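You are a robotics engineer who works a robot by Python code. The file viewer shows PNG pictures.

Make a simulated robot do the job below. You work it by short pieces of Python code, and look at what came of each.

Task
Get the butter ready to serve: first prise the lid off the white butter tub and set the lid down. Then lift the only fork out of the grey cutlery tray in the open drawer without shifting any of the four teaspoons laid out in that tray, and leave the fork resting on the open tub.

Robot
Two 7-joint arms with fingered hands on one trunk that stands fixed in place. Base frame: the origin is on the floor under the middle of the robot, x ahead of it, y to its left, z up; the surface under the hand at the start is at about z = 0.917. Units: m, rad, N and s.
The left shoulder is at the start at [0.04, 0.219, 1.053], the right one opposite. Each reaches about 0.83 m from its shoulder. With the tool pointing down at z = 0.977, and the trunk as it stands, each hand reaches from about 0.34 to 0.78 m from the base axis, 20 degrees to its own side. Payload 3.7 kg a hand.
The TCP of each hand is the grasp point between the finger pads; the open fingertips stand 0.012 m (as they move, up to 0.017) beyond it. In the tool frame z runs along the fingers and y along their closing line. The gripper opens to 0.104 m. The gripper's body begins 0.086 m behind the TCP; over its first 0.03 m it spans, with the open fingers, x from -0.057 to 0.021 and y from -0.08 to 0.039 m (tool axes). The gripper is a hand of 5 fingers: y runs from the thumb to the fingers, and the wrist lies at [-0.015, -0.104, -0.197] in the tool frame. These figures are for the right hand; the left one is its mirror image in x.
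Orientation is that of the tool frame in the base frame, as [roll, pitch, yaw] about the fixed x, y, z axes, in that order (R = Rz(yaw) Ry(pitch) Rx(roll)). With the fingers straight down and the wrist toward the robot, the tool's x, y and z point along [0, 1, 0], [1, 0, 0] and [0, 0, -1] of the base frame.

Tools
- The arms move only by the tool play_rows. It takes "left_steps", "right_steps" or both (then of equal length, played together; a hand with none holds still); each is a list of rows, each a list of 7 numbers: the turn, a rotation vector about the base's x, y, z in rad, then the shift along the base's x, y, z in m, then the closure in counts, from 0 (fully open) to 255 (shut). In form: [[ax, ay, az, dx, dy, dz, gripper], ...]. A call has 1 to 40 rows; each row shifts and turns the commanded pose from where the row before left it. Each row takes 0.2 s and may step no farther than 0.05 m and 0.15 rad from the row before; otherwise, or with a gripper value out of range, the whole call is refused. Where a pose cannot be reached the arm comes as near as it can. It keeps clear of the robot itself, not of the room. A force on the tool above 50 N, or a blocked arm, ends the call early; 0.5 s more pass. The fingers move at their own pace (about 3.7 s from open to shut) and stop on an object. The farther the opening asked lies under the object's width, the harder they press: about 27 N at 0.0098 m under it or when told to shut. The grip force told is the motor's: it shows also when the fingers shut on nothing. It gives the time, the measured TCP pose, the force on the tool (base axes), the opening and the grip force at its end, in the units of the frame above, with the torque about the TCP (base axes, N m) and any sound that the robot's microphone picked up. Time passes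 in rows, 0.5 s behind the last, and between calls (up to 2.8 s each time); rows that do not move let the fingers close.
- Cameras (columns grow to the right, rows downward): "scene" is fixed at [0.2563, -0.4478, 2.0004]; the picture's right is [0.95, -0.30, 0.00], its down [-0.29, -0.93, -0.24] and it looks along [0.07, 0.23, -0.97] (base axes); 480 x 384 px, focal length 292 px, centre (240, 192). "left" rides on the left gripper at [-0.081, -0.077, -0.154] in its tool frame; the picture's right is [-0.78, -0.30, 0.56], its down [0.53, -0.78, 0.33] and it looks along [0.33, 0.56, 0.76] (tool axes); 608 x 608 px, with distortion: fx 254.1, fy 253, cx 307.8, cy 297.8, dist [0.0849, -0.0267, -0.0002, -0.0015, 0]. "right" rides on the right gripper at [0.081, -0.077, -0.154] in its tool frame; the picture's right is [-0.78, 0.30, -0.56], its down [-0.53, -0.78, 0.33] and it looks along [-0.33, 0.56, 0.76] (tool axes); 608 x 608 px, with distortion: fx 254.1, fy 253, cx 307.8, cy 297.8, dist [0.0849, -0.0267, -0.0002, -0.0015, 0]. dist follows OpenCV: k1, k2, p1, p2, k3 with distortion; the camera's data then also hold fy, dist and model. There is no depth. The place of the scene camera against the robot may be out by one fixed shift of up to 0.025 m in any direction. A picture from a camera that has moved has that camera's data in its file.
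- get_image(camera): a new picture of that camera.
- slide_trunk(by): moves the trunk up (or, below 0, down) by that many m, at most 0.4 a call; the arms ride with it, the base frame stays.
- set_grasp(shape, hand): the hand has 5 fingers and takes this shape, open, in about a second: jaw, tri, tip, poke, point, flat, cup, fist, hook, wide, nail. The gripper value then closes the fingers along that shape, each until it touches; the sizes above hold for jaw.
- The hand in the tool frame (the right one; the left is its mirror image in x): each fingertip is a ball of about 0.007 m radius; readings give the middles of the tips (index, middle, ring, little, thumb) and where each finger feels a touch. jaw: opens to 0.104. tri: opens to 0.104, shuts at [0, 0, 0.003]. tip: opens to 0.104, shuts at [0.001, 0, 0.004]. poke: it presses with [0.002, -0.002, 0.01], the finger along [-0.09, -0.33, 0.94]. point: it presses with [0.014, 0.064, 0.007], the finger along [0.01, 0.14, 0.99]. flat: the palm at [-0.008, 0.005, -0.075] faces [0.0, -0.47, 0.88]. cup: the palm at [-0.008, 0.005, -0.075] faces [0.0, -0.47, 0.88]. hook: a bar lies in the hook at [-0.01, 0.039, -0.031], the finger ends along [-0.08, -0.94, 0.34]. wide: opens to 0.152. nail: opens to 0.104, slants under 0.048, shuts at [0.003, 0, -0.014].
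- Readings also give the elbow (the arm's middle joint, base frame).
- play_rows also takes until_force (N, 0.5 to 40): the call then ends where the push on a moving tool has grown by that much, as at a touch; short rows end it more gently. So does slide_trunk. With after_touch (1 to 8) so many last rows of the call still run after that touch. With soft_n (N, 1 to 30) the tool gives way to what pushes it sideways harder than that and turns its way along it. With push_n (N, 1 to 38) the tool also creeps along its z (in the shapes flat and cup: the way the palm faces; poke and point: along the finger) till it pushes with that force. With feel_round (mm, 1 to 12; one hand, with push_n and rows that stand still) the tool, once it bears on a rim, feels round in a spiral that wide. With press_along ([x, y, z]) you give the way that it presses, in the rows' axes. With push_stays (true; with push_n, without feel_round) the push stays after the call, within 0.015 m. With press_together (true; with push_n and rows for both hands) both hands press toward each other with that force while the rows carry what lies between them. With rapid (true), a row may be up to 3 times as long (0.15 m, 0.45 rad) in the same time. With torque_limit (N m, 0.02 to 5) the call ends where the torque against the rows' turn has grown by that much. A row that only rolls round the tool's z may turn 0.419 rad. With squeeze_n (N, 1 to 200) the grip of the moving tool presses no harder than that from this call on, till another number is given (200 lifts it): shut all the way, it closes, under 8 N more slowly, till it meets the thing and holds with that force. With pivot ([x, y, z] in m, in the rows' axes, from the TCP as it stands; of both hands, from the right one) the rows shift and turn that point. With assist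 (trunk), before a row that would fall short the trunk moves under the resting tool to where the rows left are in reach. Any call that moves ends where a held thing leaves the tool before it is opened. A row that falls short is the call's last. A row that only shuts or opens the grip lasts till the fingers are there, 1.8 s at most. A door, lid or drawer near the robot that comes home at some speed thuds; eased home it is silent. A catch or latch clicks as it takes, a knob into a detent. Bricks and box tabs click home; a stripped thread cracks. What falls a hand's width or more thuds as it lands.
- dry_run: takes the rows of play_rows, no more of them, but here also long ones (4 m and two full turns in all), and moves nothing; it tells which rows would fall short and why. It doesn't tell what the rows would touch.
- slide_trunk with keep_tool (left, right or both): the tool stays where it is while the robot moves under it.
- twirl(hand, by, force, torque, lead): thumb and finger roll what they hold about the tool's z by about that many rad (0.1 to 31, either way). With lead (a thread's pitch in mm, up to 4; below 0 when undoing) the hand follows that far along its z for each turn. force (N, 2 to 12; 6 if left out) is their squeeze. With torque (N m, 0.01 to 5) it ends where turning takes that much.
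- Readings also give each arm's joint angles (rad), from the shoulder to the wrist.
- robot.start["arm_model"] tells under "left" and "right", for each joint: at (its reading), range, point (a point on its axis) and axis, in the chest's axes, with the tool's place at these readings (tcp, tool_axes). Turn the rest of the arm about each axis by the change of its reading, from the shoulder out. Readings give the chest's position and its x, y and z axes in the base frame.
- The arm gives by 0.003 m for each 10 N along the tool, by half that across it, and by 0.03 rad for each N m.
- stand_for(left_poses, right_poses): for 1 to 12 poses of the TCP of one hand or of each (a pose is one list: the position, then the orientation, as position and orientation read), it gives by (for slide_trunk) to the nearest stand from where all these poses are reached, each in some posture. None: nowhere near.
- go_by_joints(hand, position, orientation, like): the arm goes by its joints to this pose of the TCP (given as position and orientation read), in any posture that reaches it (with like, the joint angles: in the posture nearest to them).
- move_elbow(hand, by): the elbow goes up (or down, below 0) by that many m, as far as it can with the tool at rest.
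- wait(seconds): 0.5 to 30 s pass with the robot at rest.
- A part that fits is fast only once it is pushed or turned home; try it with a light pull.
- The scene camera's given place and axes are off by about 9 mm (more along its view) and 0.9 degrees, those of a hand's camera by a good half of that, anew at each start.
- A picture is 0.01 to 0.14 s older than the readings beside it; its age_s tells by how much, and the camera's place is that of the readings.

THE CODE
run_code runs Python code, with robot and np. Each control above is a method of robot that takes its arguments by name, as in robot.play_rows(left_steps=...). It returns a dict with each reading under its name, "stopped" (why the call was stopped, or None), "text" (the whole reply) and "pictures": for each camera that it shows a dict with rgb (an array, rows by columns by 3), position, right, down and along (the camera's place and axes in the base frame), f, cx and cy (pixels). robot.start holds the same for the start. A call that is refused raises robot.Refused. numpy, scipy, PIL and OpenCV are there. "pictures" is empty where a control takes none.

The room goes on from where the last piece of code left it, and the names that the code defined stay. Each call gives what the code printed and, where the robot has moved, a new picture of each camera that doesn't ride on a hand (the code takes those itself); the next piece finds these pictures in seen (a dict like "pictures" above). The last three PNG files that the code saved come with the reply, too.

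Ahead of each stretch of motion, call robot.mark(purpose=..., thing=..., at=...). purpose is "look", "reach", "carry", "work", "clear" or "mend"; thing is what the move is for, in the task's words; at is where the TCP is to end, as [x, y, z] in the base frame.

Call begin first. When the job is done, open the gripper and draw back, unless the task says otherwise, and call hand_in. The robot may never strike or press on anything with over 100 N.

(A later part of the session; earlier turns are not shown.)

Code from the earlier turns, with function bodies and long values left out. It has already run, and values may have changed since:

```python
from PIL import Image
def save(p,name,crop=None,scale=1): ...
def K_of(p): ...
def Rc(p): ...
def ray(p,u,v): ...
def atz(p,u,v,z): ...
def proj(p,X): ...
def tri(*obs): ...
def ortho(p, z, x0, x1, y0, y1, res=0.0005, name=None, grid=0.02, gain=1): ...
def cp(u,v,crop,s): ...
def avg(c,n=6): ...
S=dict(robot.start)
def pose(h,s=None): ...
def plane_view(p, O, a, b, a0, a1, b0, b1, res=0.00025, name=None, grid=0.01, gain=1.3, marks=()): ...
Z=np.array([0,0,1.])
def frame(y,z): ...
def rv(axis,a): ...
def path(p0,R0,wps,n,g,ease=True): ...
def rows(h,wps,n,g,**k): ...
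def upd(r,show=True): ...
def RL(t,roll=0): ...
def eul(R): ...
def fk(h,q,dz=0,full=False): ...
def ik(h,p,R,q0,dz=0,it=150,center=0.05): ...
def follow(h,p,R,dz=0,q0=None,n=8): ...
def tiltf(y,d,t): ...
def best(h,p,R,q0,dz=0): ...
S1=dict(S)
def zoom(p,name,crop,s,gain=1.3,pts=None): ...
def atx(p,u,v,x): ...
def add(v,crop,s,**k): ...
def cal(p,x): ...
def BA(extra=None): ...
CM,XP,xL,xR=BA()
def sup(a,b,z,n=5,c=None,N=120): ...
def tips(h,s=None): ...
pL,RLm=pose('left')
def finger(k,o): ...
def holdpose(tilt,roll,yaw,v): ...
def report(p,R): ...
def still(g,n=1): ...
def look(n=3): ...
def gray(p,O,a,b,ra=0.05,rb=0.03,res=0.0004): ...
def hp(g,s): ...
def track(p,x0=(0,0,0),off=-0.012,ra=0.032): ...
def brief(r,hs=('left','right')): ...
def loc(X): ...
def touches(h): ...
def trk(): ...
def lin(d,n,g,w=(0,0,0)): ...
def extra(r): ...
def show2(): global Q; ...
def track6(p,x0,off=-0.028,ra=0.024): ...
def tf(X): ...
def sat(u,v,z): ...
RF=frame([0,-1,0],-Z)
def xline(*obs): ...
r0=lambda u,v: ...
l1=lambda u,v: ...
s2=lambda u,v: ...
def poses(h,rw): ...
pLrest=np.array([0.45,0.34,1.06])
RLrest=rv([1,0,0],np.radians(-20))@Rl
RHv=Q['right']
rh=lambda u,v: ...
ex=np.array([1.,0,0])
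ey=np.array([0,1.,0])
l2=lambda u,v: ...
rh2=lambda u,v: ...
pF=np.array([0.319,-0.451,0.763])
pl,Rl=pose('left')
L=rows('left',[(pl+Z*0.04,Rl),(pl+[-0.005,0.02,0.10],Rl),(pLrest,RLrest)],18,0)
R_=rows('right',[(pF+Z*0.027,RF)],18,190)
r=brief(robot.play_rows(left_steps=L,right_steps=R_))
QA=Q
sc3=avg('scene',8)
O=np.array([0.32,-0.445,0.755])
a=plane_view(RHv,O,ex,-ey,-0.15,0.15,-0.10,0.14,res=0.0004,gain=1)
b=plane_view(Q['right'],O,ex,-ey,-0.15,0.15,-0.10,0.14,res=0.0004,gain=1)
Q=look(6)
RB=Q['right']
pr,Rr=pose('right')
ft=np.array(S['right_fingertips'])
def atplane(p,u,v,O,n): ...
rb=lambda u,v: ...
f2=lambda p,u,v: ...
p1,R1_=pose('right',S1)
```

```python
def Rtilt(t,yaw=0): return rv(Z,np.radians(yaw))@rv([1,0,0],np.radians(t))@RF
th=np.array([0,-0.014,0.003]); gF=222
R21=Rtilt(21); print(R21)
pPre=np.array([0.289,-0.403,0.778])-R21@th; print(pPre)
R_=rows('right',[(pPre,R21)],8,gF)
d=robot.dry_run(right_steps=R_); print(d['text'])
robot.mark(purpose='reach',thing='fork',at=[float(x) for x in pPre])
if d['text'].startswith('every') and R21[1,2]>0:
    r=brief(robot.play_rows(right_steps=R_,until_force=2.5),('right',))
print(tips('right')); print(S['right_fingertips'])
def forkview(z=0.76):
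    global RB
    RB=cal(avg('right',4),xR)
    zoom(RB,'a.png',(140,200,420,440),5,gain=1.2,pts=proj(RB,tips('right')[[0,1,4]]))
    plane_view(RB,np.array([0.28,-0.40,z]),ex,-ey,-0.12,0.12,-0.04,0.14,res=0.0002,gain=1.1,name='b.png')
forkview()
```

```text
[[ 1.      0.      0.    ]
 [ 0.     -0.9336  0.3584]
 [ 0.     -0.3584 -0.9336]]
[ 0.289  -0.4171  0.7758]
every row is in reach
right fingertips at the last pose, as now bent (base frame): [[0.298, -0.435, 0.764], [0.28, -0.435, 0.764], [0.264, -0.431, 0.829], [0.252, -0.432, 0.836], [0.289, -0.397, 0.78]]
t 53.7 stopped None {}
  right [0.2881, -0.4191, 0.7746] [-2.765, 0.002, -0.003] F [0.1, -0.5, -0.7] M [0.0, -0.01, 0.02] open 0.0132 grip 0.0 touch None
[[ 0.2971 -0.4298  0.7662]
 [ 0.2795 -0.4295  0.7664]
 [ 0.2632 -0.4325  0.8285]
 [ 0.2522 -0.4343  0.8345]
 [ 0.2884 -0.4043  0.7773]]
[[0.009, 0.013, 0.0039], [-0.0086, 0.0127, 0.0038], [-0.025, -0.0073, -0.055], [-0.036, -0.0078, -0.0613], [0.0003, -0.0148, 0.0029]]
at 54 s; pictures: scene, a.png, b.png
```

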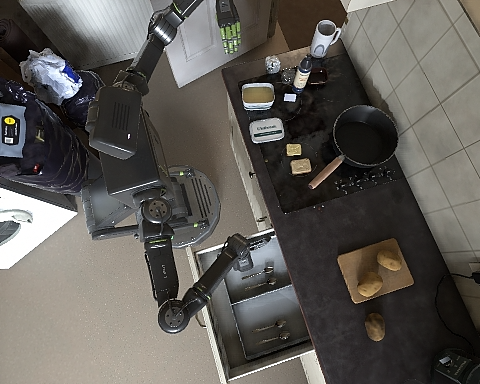

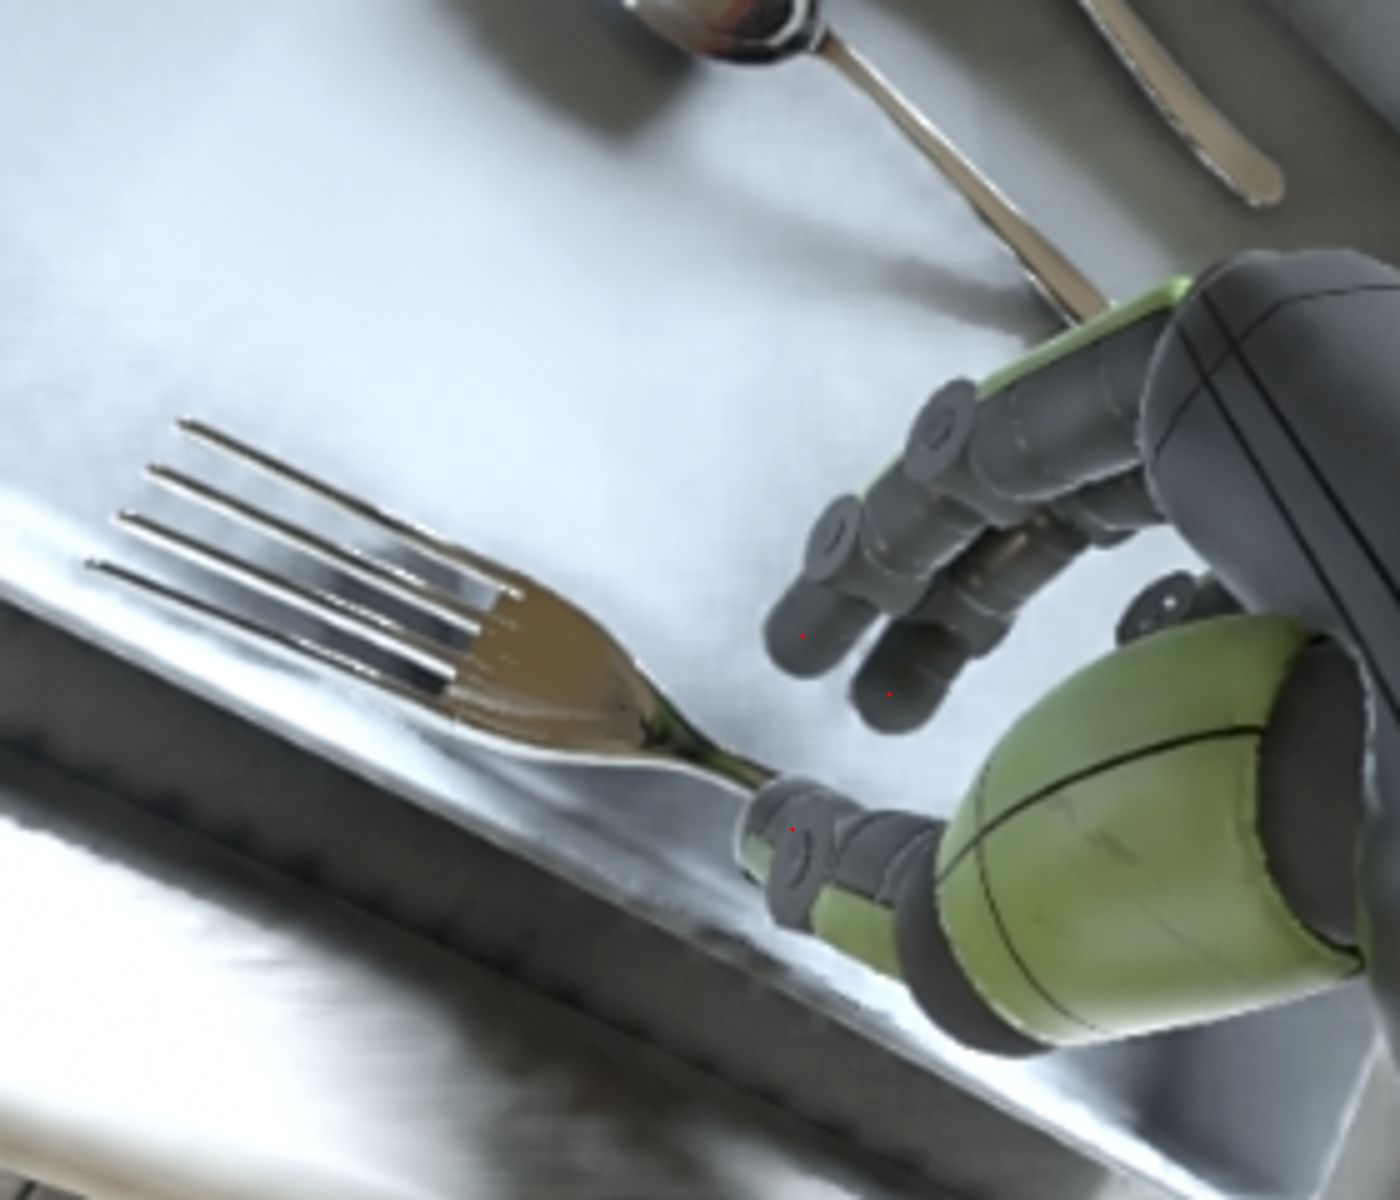

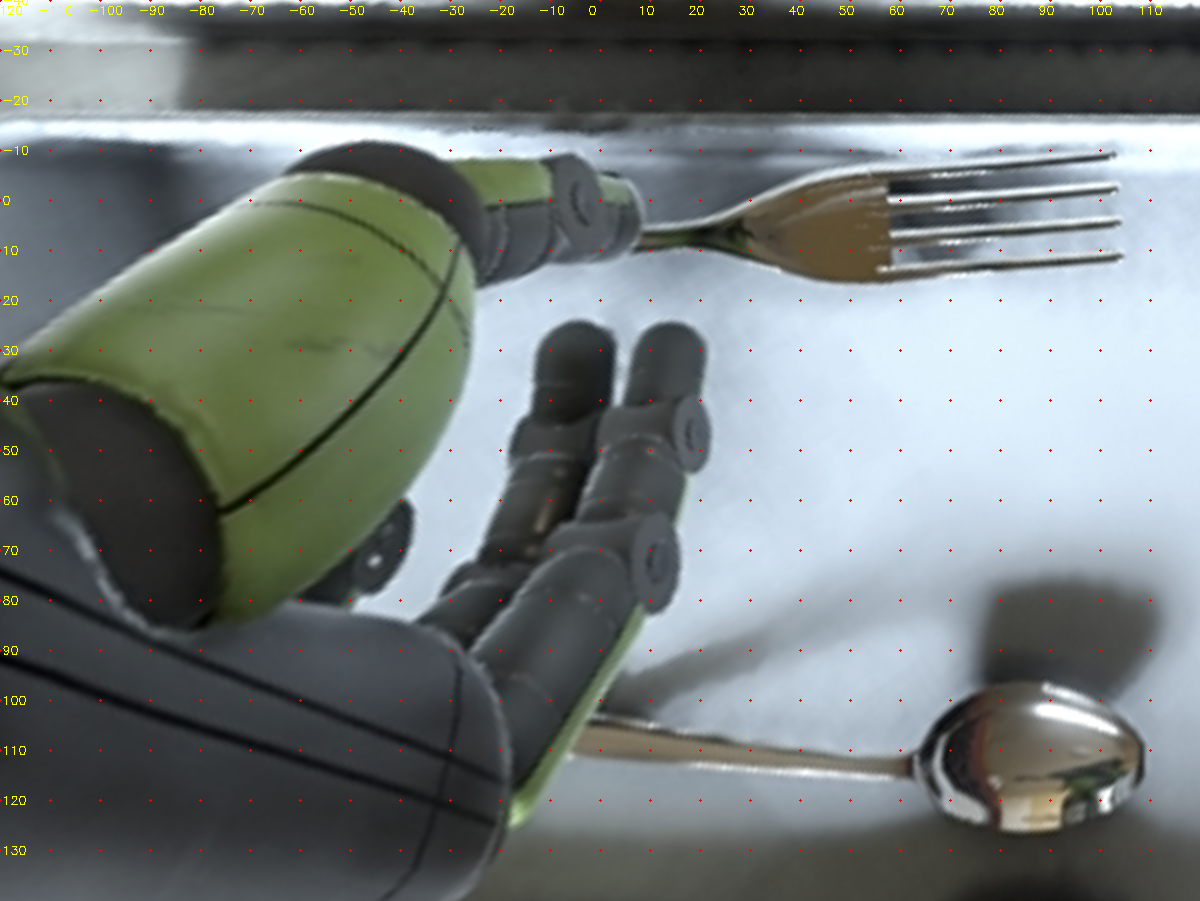

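```python
R_=lin([0.0005,0.0018,-0.004],2,gF)+lin([0,0,-0.007],7,gF)
r=brief(robot.play_rows(right_steps=R_,until_force=1.5),('right',))
def wt():
    p,R=pose('right'); print('touch',[None if q is None else R@np.array(q)+p for q in (r.get('right_touch') or [])]); print(tips('right')[[0,1,4]])
wt(); forkview()
```

```text
t 58.7 stopped stopped in row 9 (right hand): the force on the tool changed by as much as was asked; the commanded pose now lies on the row's line, as far along as the tool got {}
  right [0.2891, -0.4161, 0.7648] [-2.77, 0.001, -0.003] F [0.2, -0.4, 1.2] M [0.0, 0.01, 0.0] open 0.0126 grip 0.1 touch [[0.005, 0.0149, 0.0123], None, None, None, None]
touch [array([ 0.2941, -0.4255,  0.7479]), None, None, None, None]
[[ 0.2981 -0.4268  0.7564]
 [ 0.2805 -0.4265  0.7567]
 [ 0.2894 -0.4013  0.7675]]
at 59 s; pictures: scene, a.png, b.png
```

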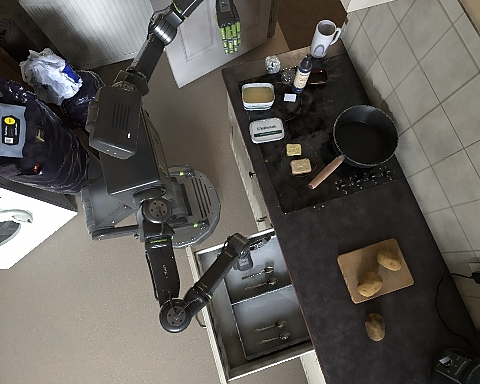

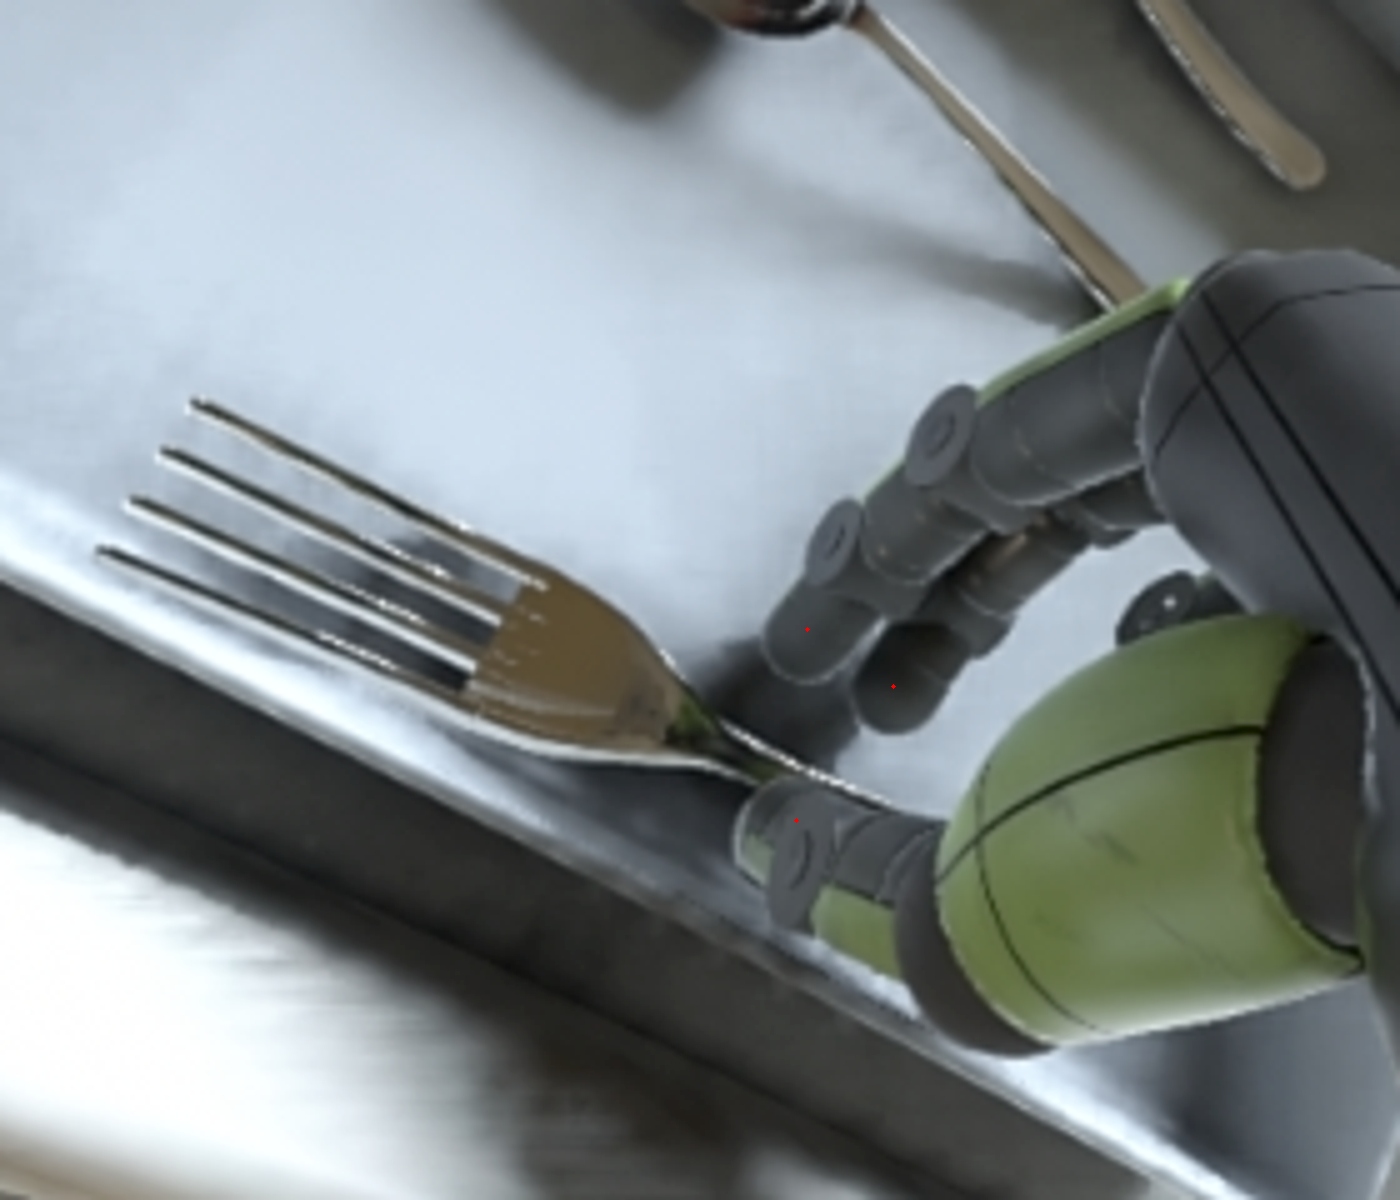

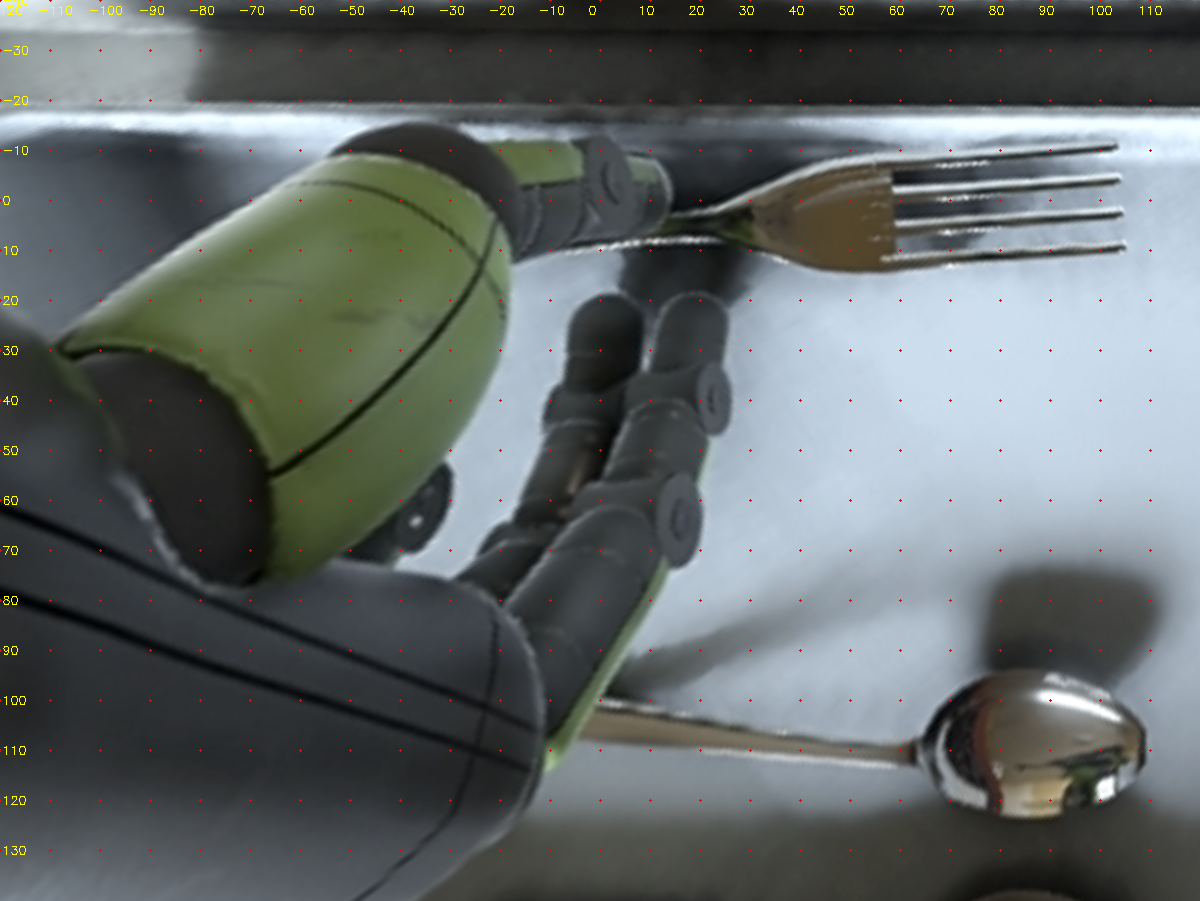

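```python
robot.mark(purpose='work',thing='fork',at=[0.289,-0.436,0.765])
pr,Rr=pose('right'); piv=[float(x) for x in Rr@th]
R_=lin([0,0,0],2,gF,w=(-np.radians(6),0,0))+lin([0,0,-0.0035],5,gF)
r=brief(robot.play_rows(right_steps=R_,until_force=1.5,pivot=piv),('right',)); wt()
t=r.get('right_touch')
if t and t[4] is not None and t[4][2]>0.004:
    r=brief(robot.play_rows(right_steps=lin([0,-0.021,-0.0002],7,gF),until_force=4),('right',)); wt()
forkview()
```

```text
t 60.8 stopped stopped in row 6 (right hand): the force on the tool changed by as much as was asked; the commanded pose now lies on the row's line, as far along as the tool got {}
  right [0.2891, -0.4161, 0.7662] [-2.869, 0.003, -0.003] F [-0.1, -0.1, 0.4] M [0.03, -0.03, -0.02] open 0.013 grip 0.0 touch [None, None, None, None, [0.0013, -0.0106, 0.0078]]
touch [None, None, None, None, array([ 0.2904, -0.4038,  0.7615])]
[[ 0.2978 -0.4284  0.7585]
 [ 0.2804 -0.4273  0.7591]
 [ 0.2894 -0.4011  0.7674]]
t 62.6 stopped None {}
  right [0.2901, -0.4373, 0.7644] [-2.869, 0.003, -0.003] F [0.4, 0.4, 0.6] M [0.01, 0.0, 0.0] open 0.0142 grip 0.1 touch None
touch []
[[ 0.2992 -0.4488  0.7565]
 [ 0.2814 -0.4485  0.7573]
 [ 0.2904 -0.4223  0.7656]]
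at 63 s; pictures: scene, a.png, b.png
```

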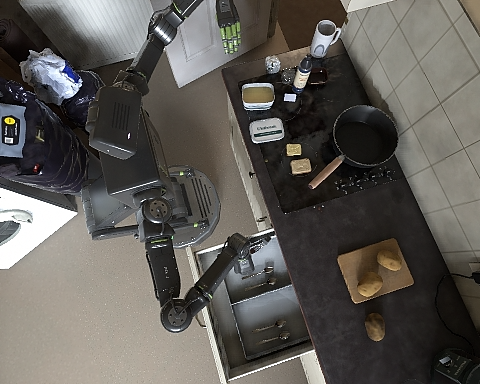

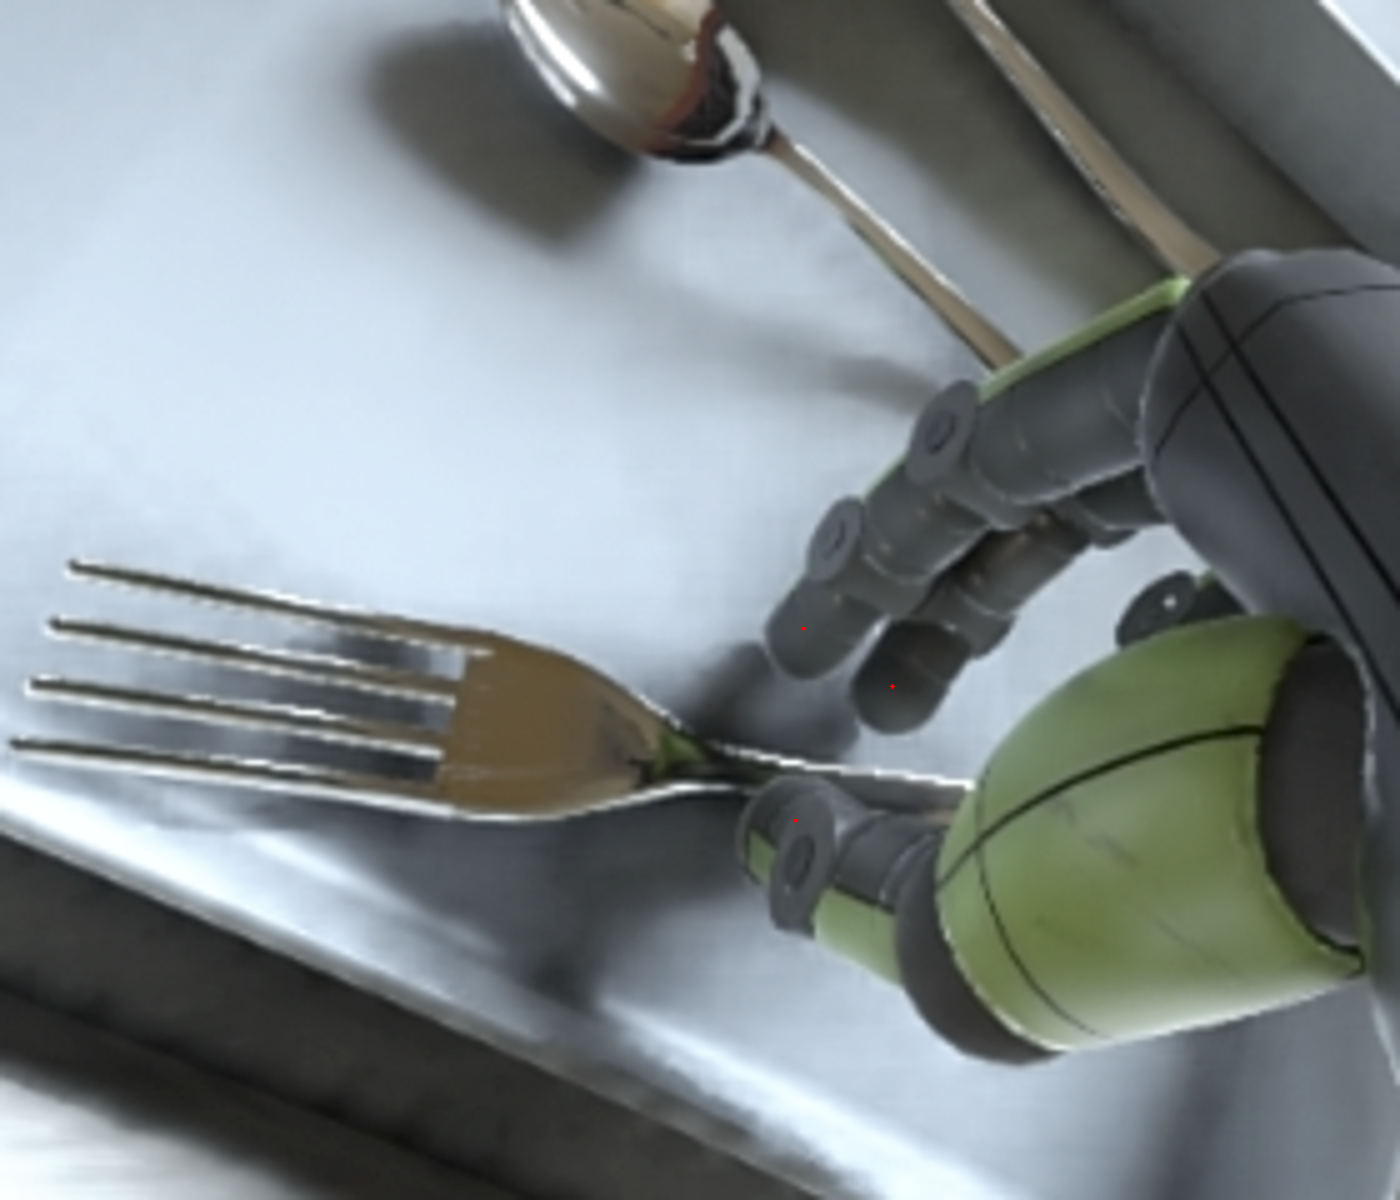

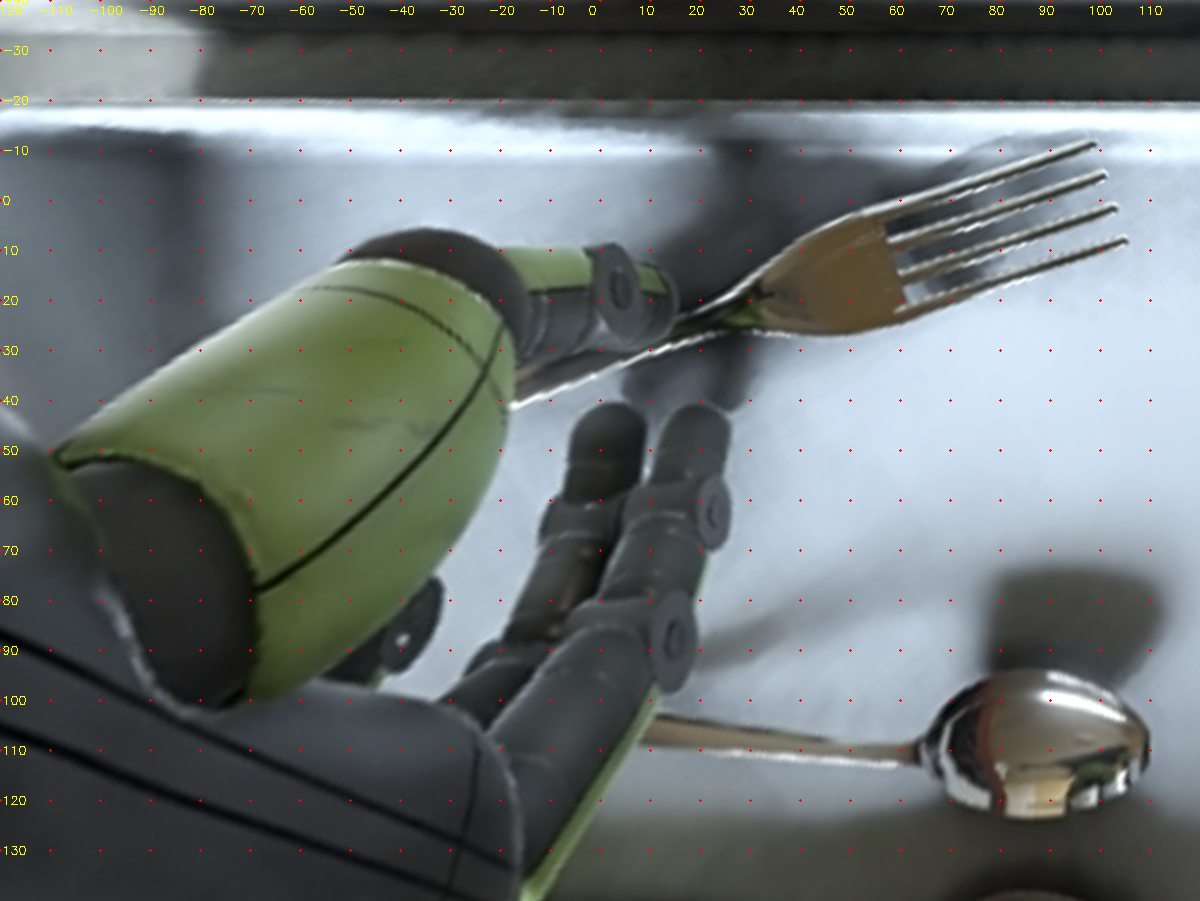

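```python
RG=Rtilt(3,17); pG=np.array([0.2915,-0.428,0.7595])-RG@np.array([0,0,0.0035])
R_=rows('right',[(pG,RG)],6,gF)
d=robot.dry_run(right_steps=R_+lin([0,0,0.06],4,255)); print(d['text'])
robot.mark(purpose='reach',thing='fork',at=[float(x) for x in pG])
r=brief(robot.play_rows(right_steps=R_,until_force=3),('right',)); wt()
forkview()
```

```text
every row is in reach
right fingertips at the last pose, as now bent (base frame): [[0.303, -0.437, 0.819], [0.286, -0.443, 0.819], [0.266, -0.431, 0.879], [0.255, -0.433, 0.886], [0.287, -0.414, 0.821]]
t 66.5 stopped None {}
  right [0.2918, -0.4281, 0.7642] [-3.098, -0.003, 0.295] F [-0.3, -0.4, -0.2] M [0.0, 0.01, 0.02] open 0.0143 grip 0.1 touch None
touch []
[[ 0.3044 -0.4379  0.7592]
 [ 0.2872 -0.4426  0.7598]
 [ 0.2868 -0.4143  0.7615]]
at 67 s; pictures: scene, a.png, b.png
```

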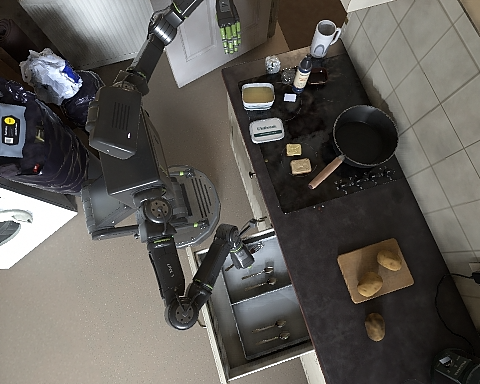

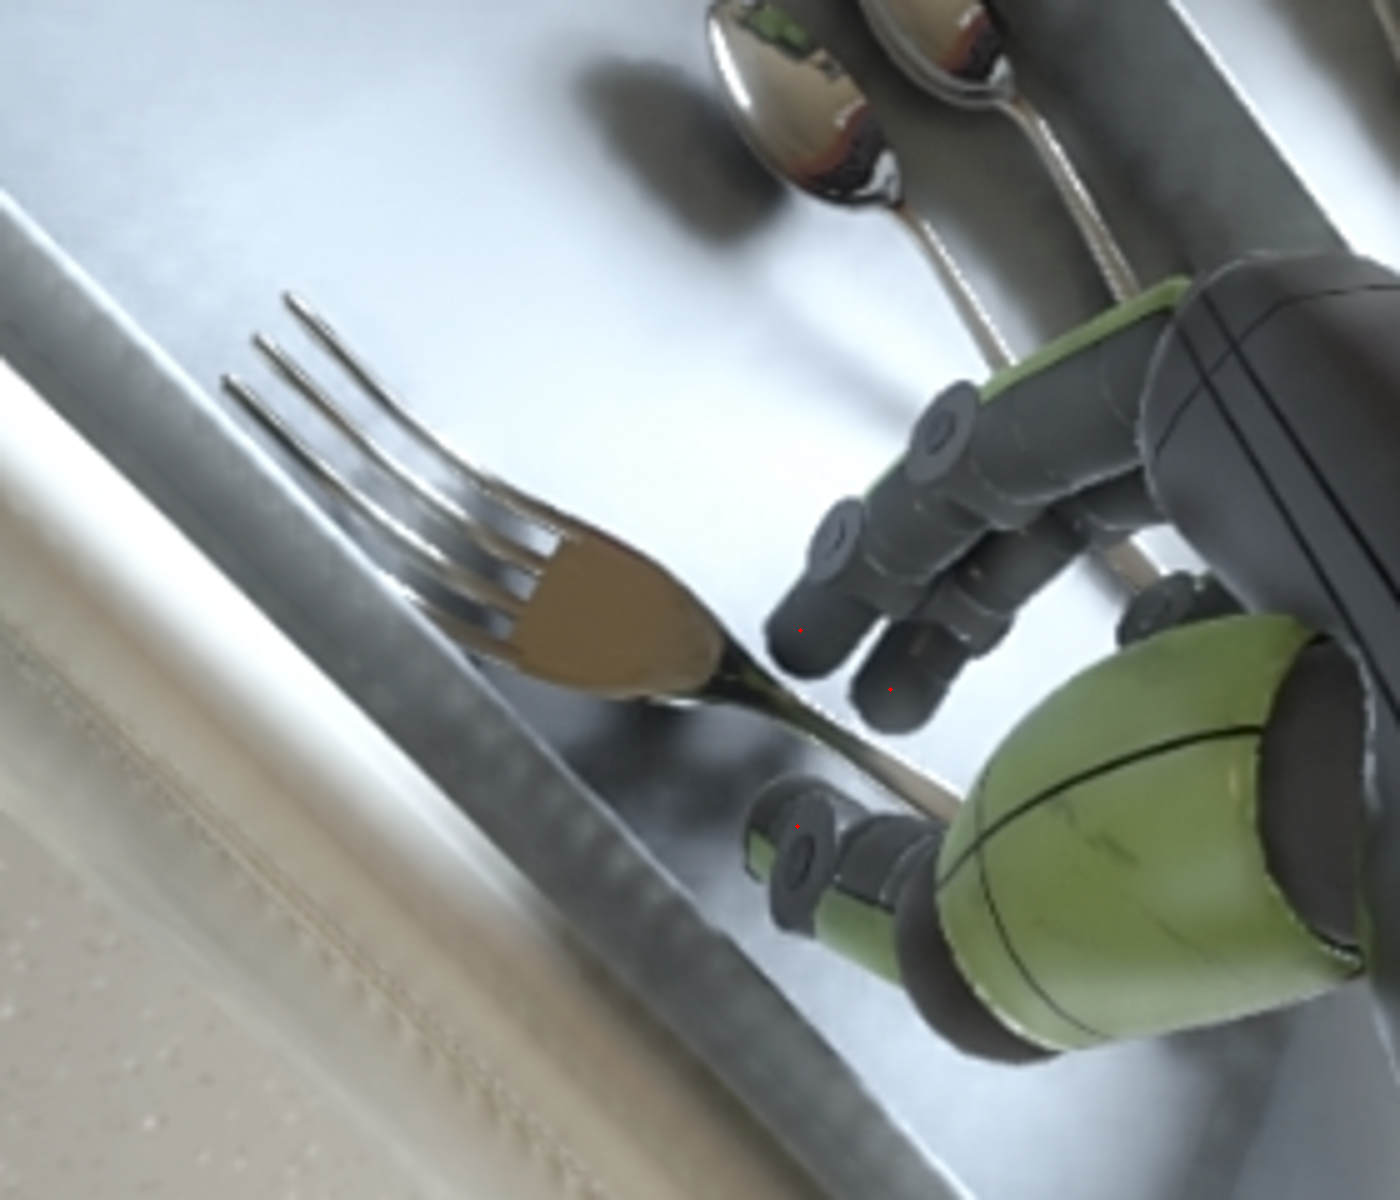

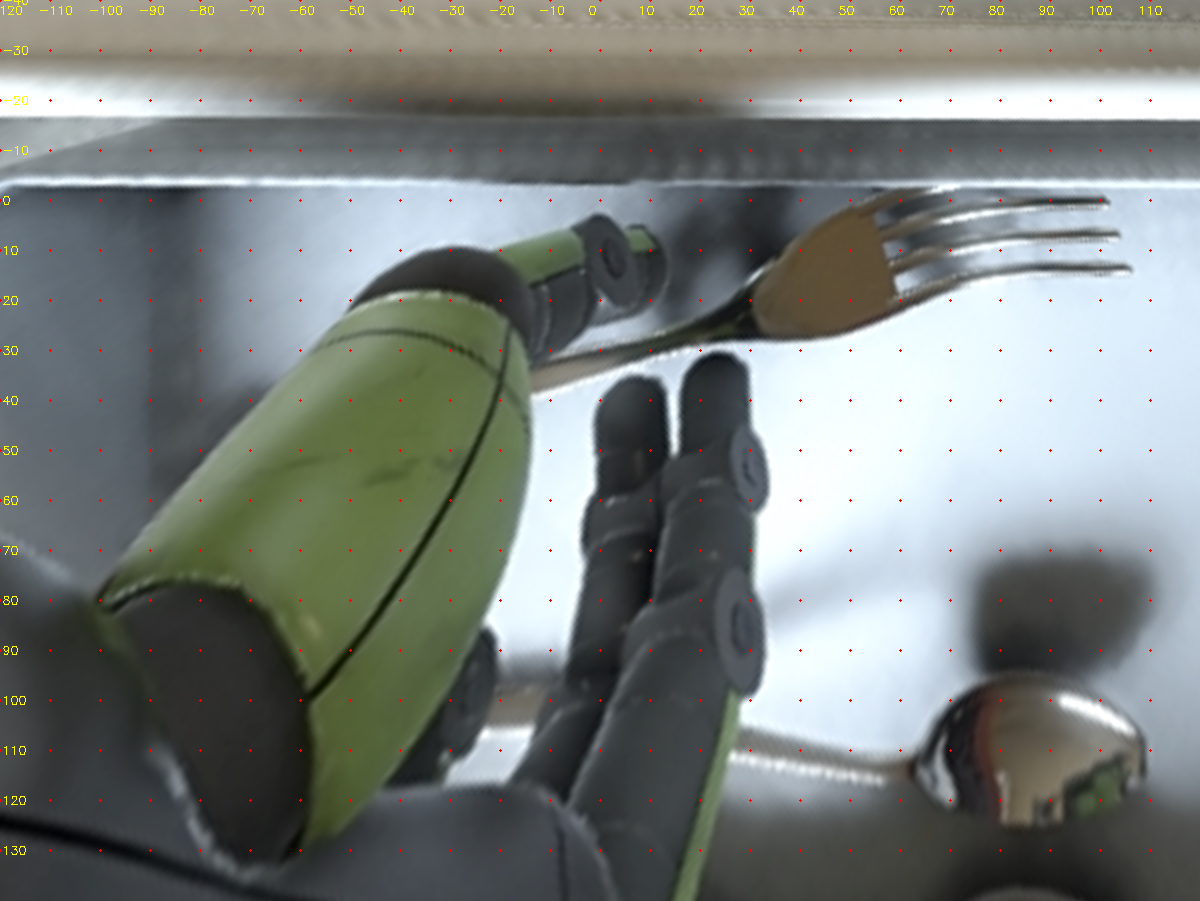

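```python
r=brief(robot.play_rows(right_steps=still(255,3),squeeze_n=10),('right',)); wt(); print(S['right_fingertips'])
forkview()
```

```text
t 70.5 stopped None {}
  right [0.2925, -0.4265, 0.7645] [-3.097, -0.005, 0.292] F [-0.04, -0.17, 1.29] M [0.04, 0.02, 0.02] open 0.0032 grip 4.7 touch [[0.0091, 0.0024, 0.0048], [-0.0091, 0.0031, 0.0054], None, None, [-0.0001, -0.0039, 0.0058]]
touch [array([ 0.3019, -0.426 ,  0.7596]), array([ 0.2846, -0.4318,  0.7589]), None, None, array([ 0.2912, -0.4225,  0.7589])]
[[ 0.3037 -0.4314  0.7601]
 [ 0.2858 -0.4356  0.7615]
 [ 0.2897 -0.4178  0.7627]]
[[0.0093, 0.0081, 0.0041], [-0.0091, 0.0069, 0.0026], [-0.0252, -0.0069, -0.0638], [-0.0366, -0.007, -0.068], [-0.0002, -0.0091, 0.0022]]
at 71 s; pictures: scene, a.png, b.png
```

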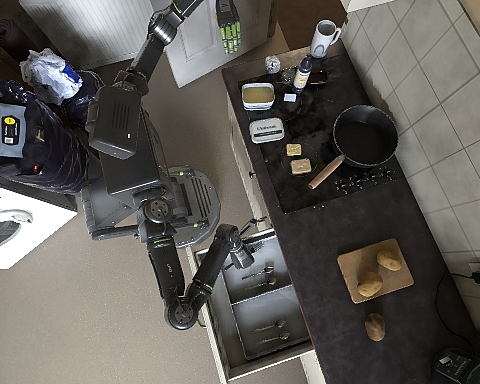

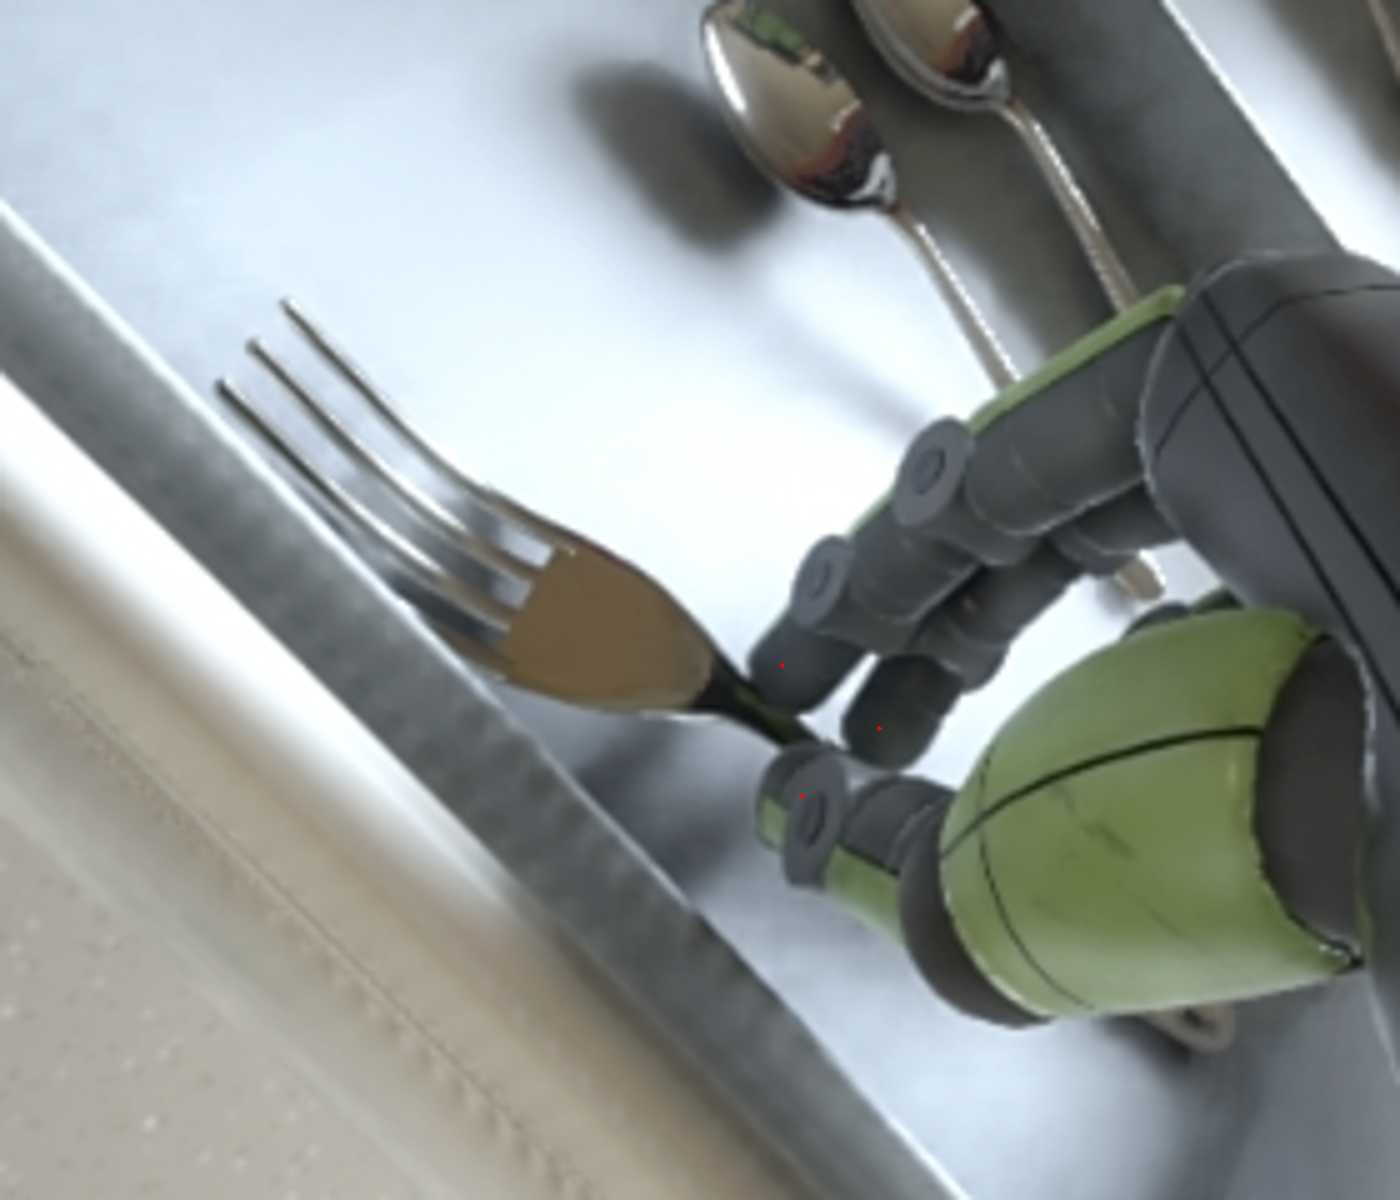

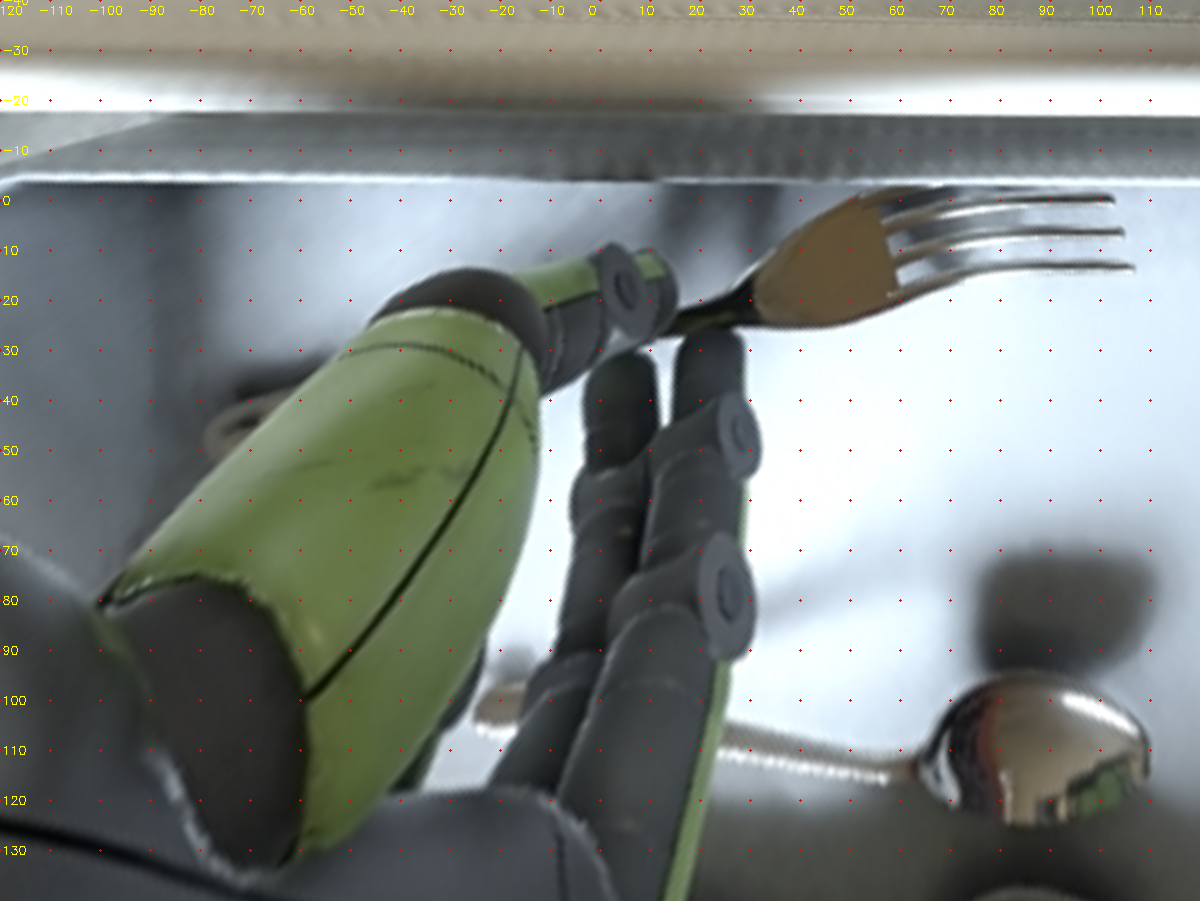

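```python
robot.mark(purpose='mend',thing='fork',at=[0.2925,-0.4265,0.7615])
r=brief(robot.play_rows(right_steps=still(234,1)+lin([0,0,-0.0027],2,234)+still(255,3),squeeze_n=10),('right',)); wt(); print(S['right_fingertips'])
forkview()
```

```text
t 73.6 stopped None {}
  right [0.2897, -0.4291, 0.7608] [-3.098, -0.004, 0.292] F [-0.15, -0.85, 2.96] M [0.01, -0.01, 0.0] open 0.0033 grip 10.2 touch [[0.008, 0.0051, 0.0061], [-0.0093, 0.0029, 0.0042], None, None, [0.0003, -0.0034, 0.0018]]
touch [array([ 0.2988, -0.4314,  0.7545]), array([ 0.2816, -0.4344,  0.7564]), None, None, array([ 0.289 , -0.4257,  0.7592])]
[[ 0.3009 -0.434   0.7564]
 [ 0.2835 -0.4393  0.7568]
 [ 0.2864 -0.4195  0.7579]]
[[0.0093, 0.0081, 0.0041], [-0.0089, 0.0081, 0.0036], [-0.0252, -0.0069, -0.0638], [-0.0361, -0.0085, -0.0679], [-0.0004, -0.01, 0.0033]]
at 74 s; pictures: scene, a.png, b.png
```

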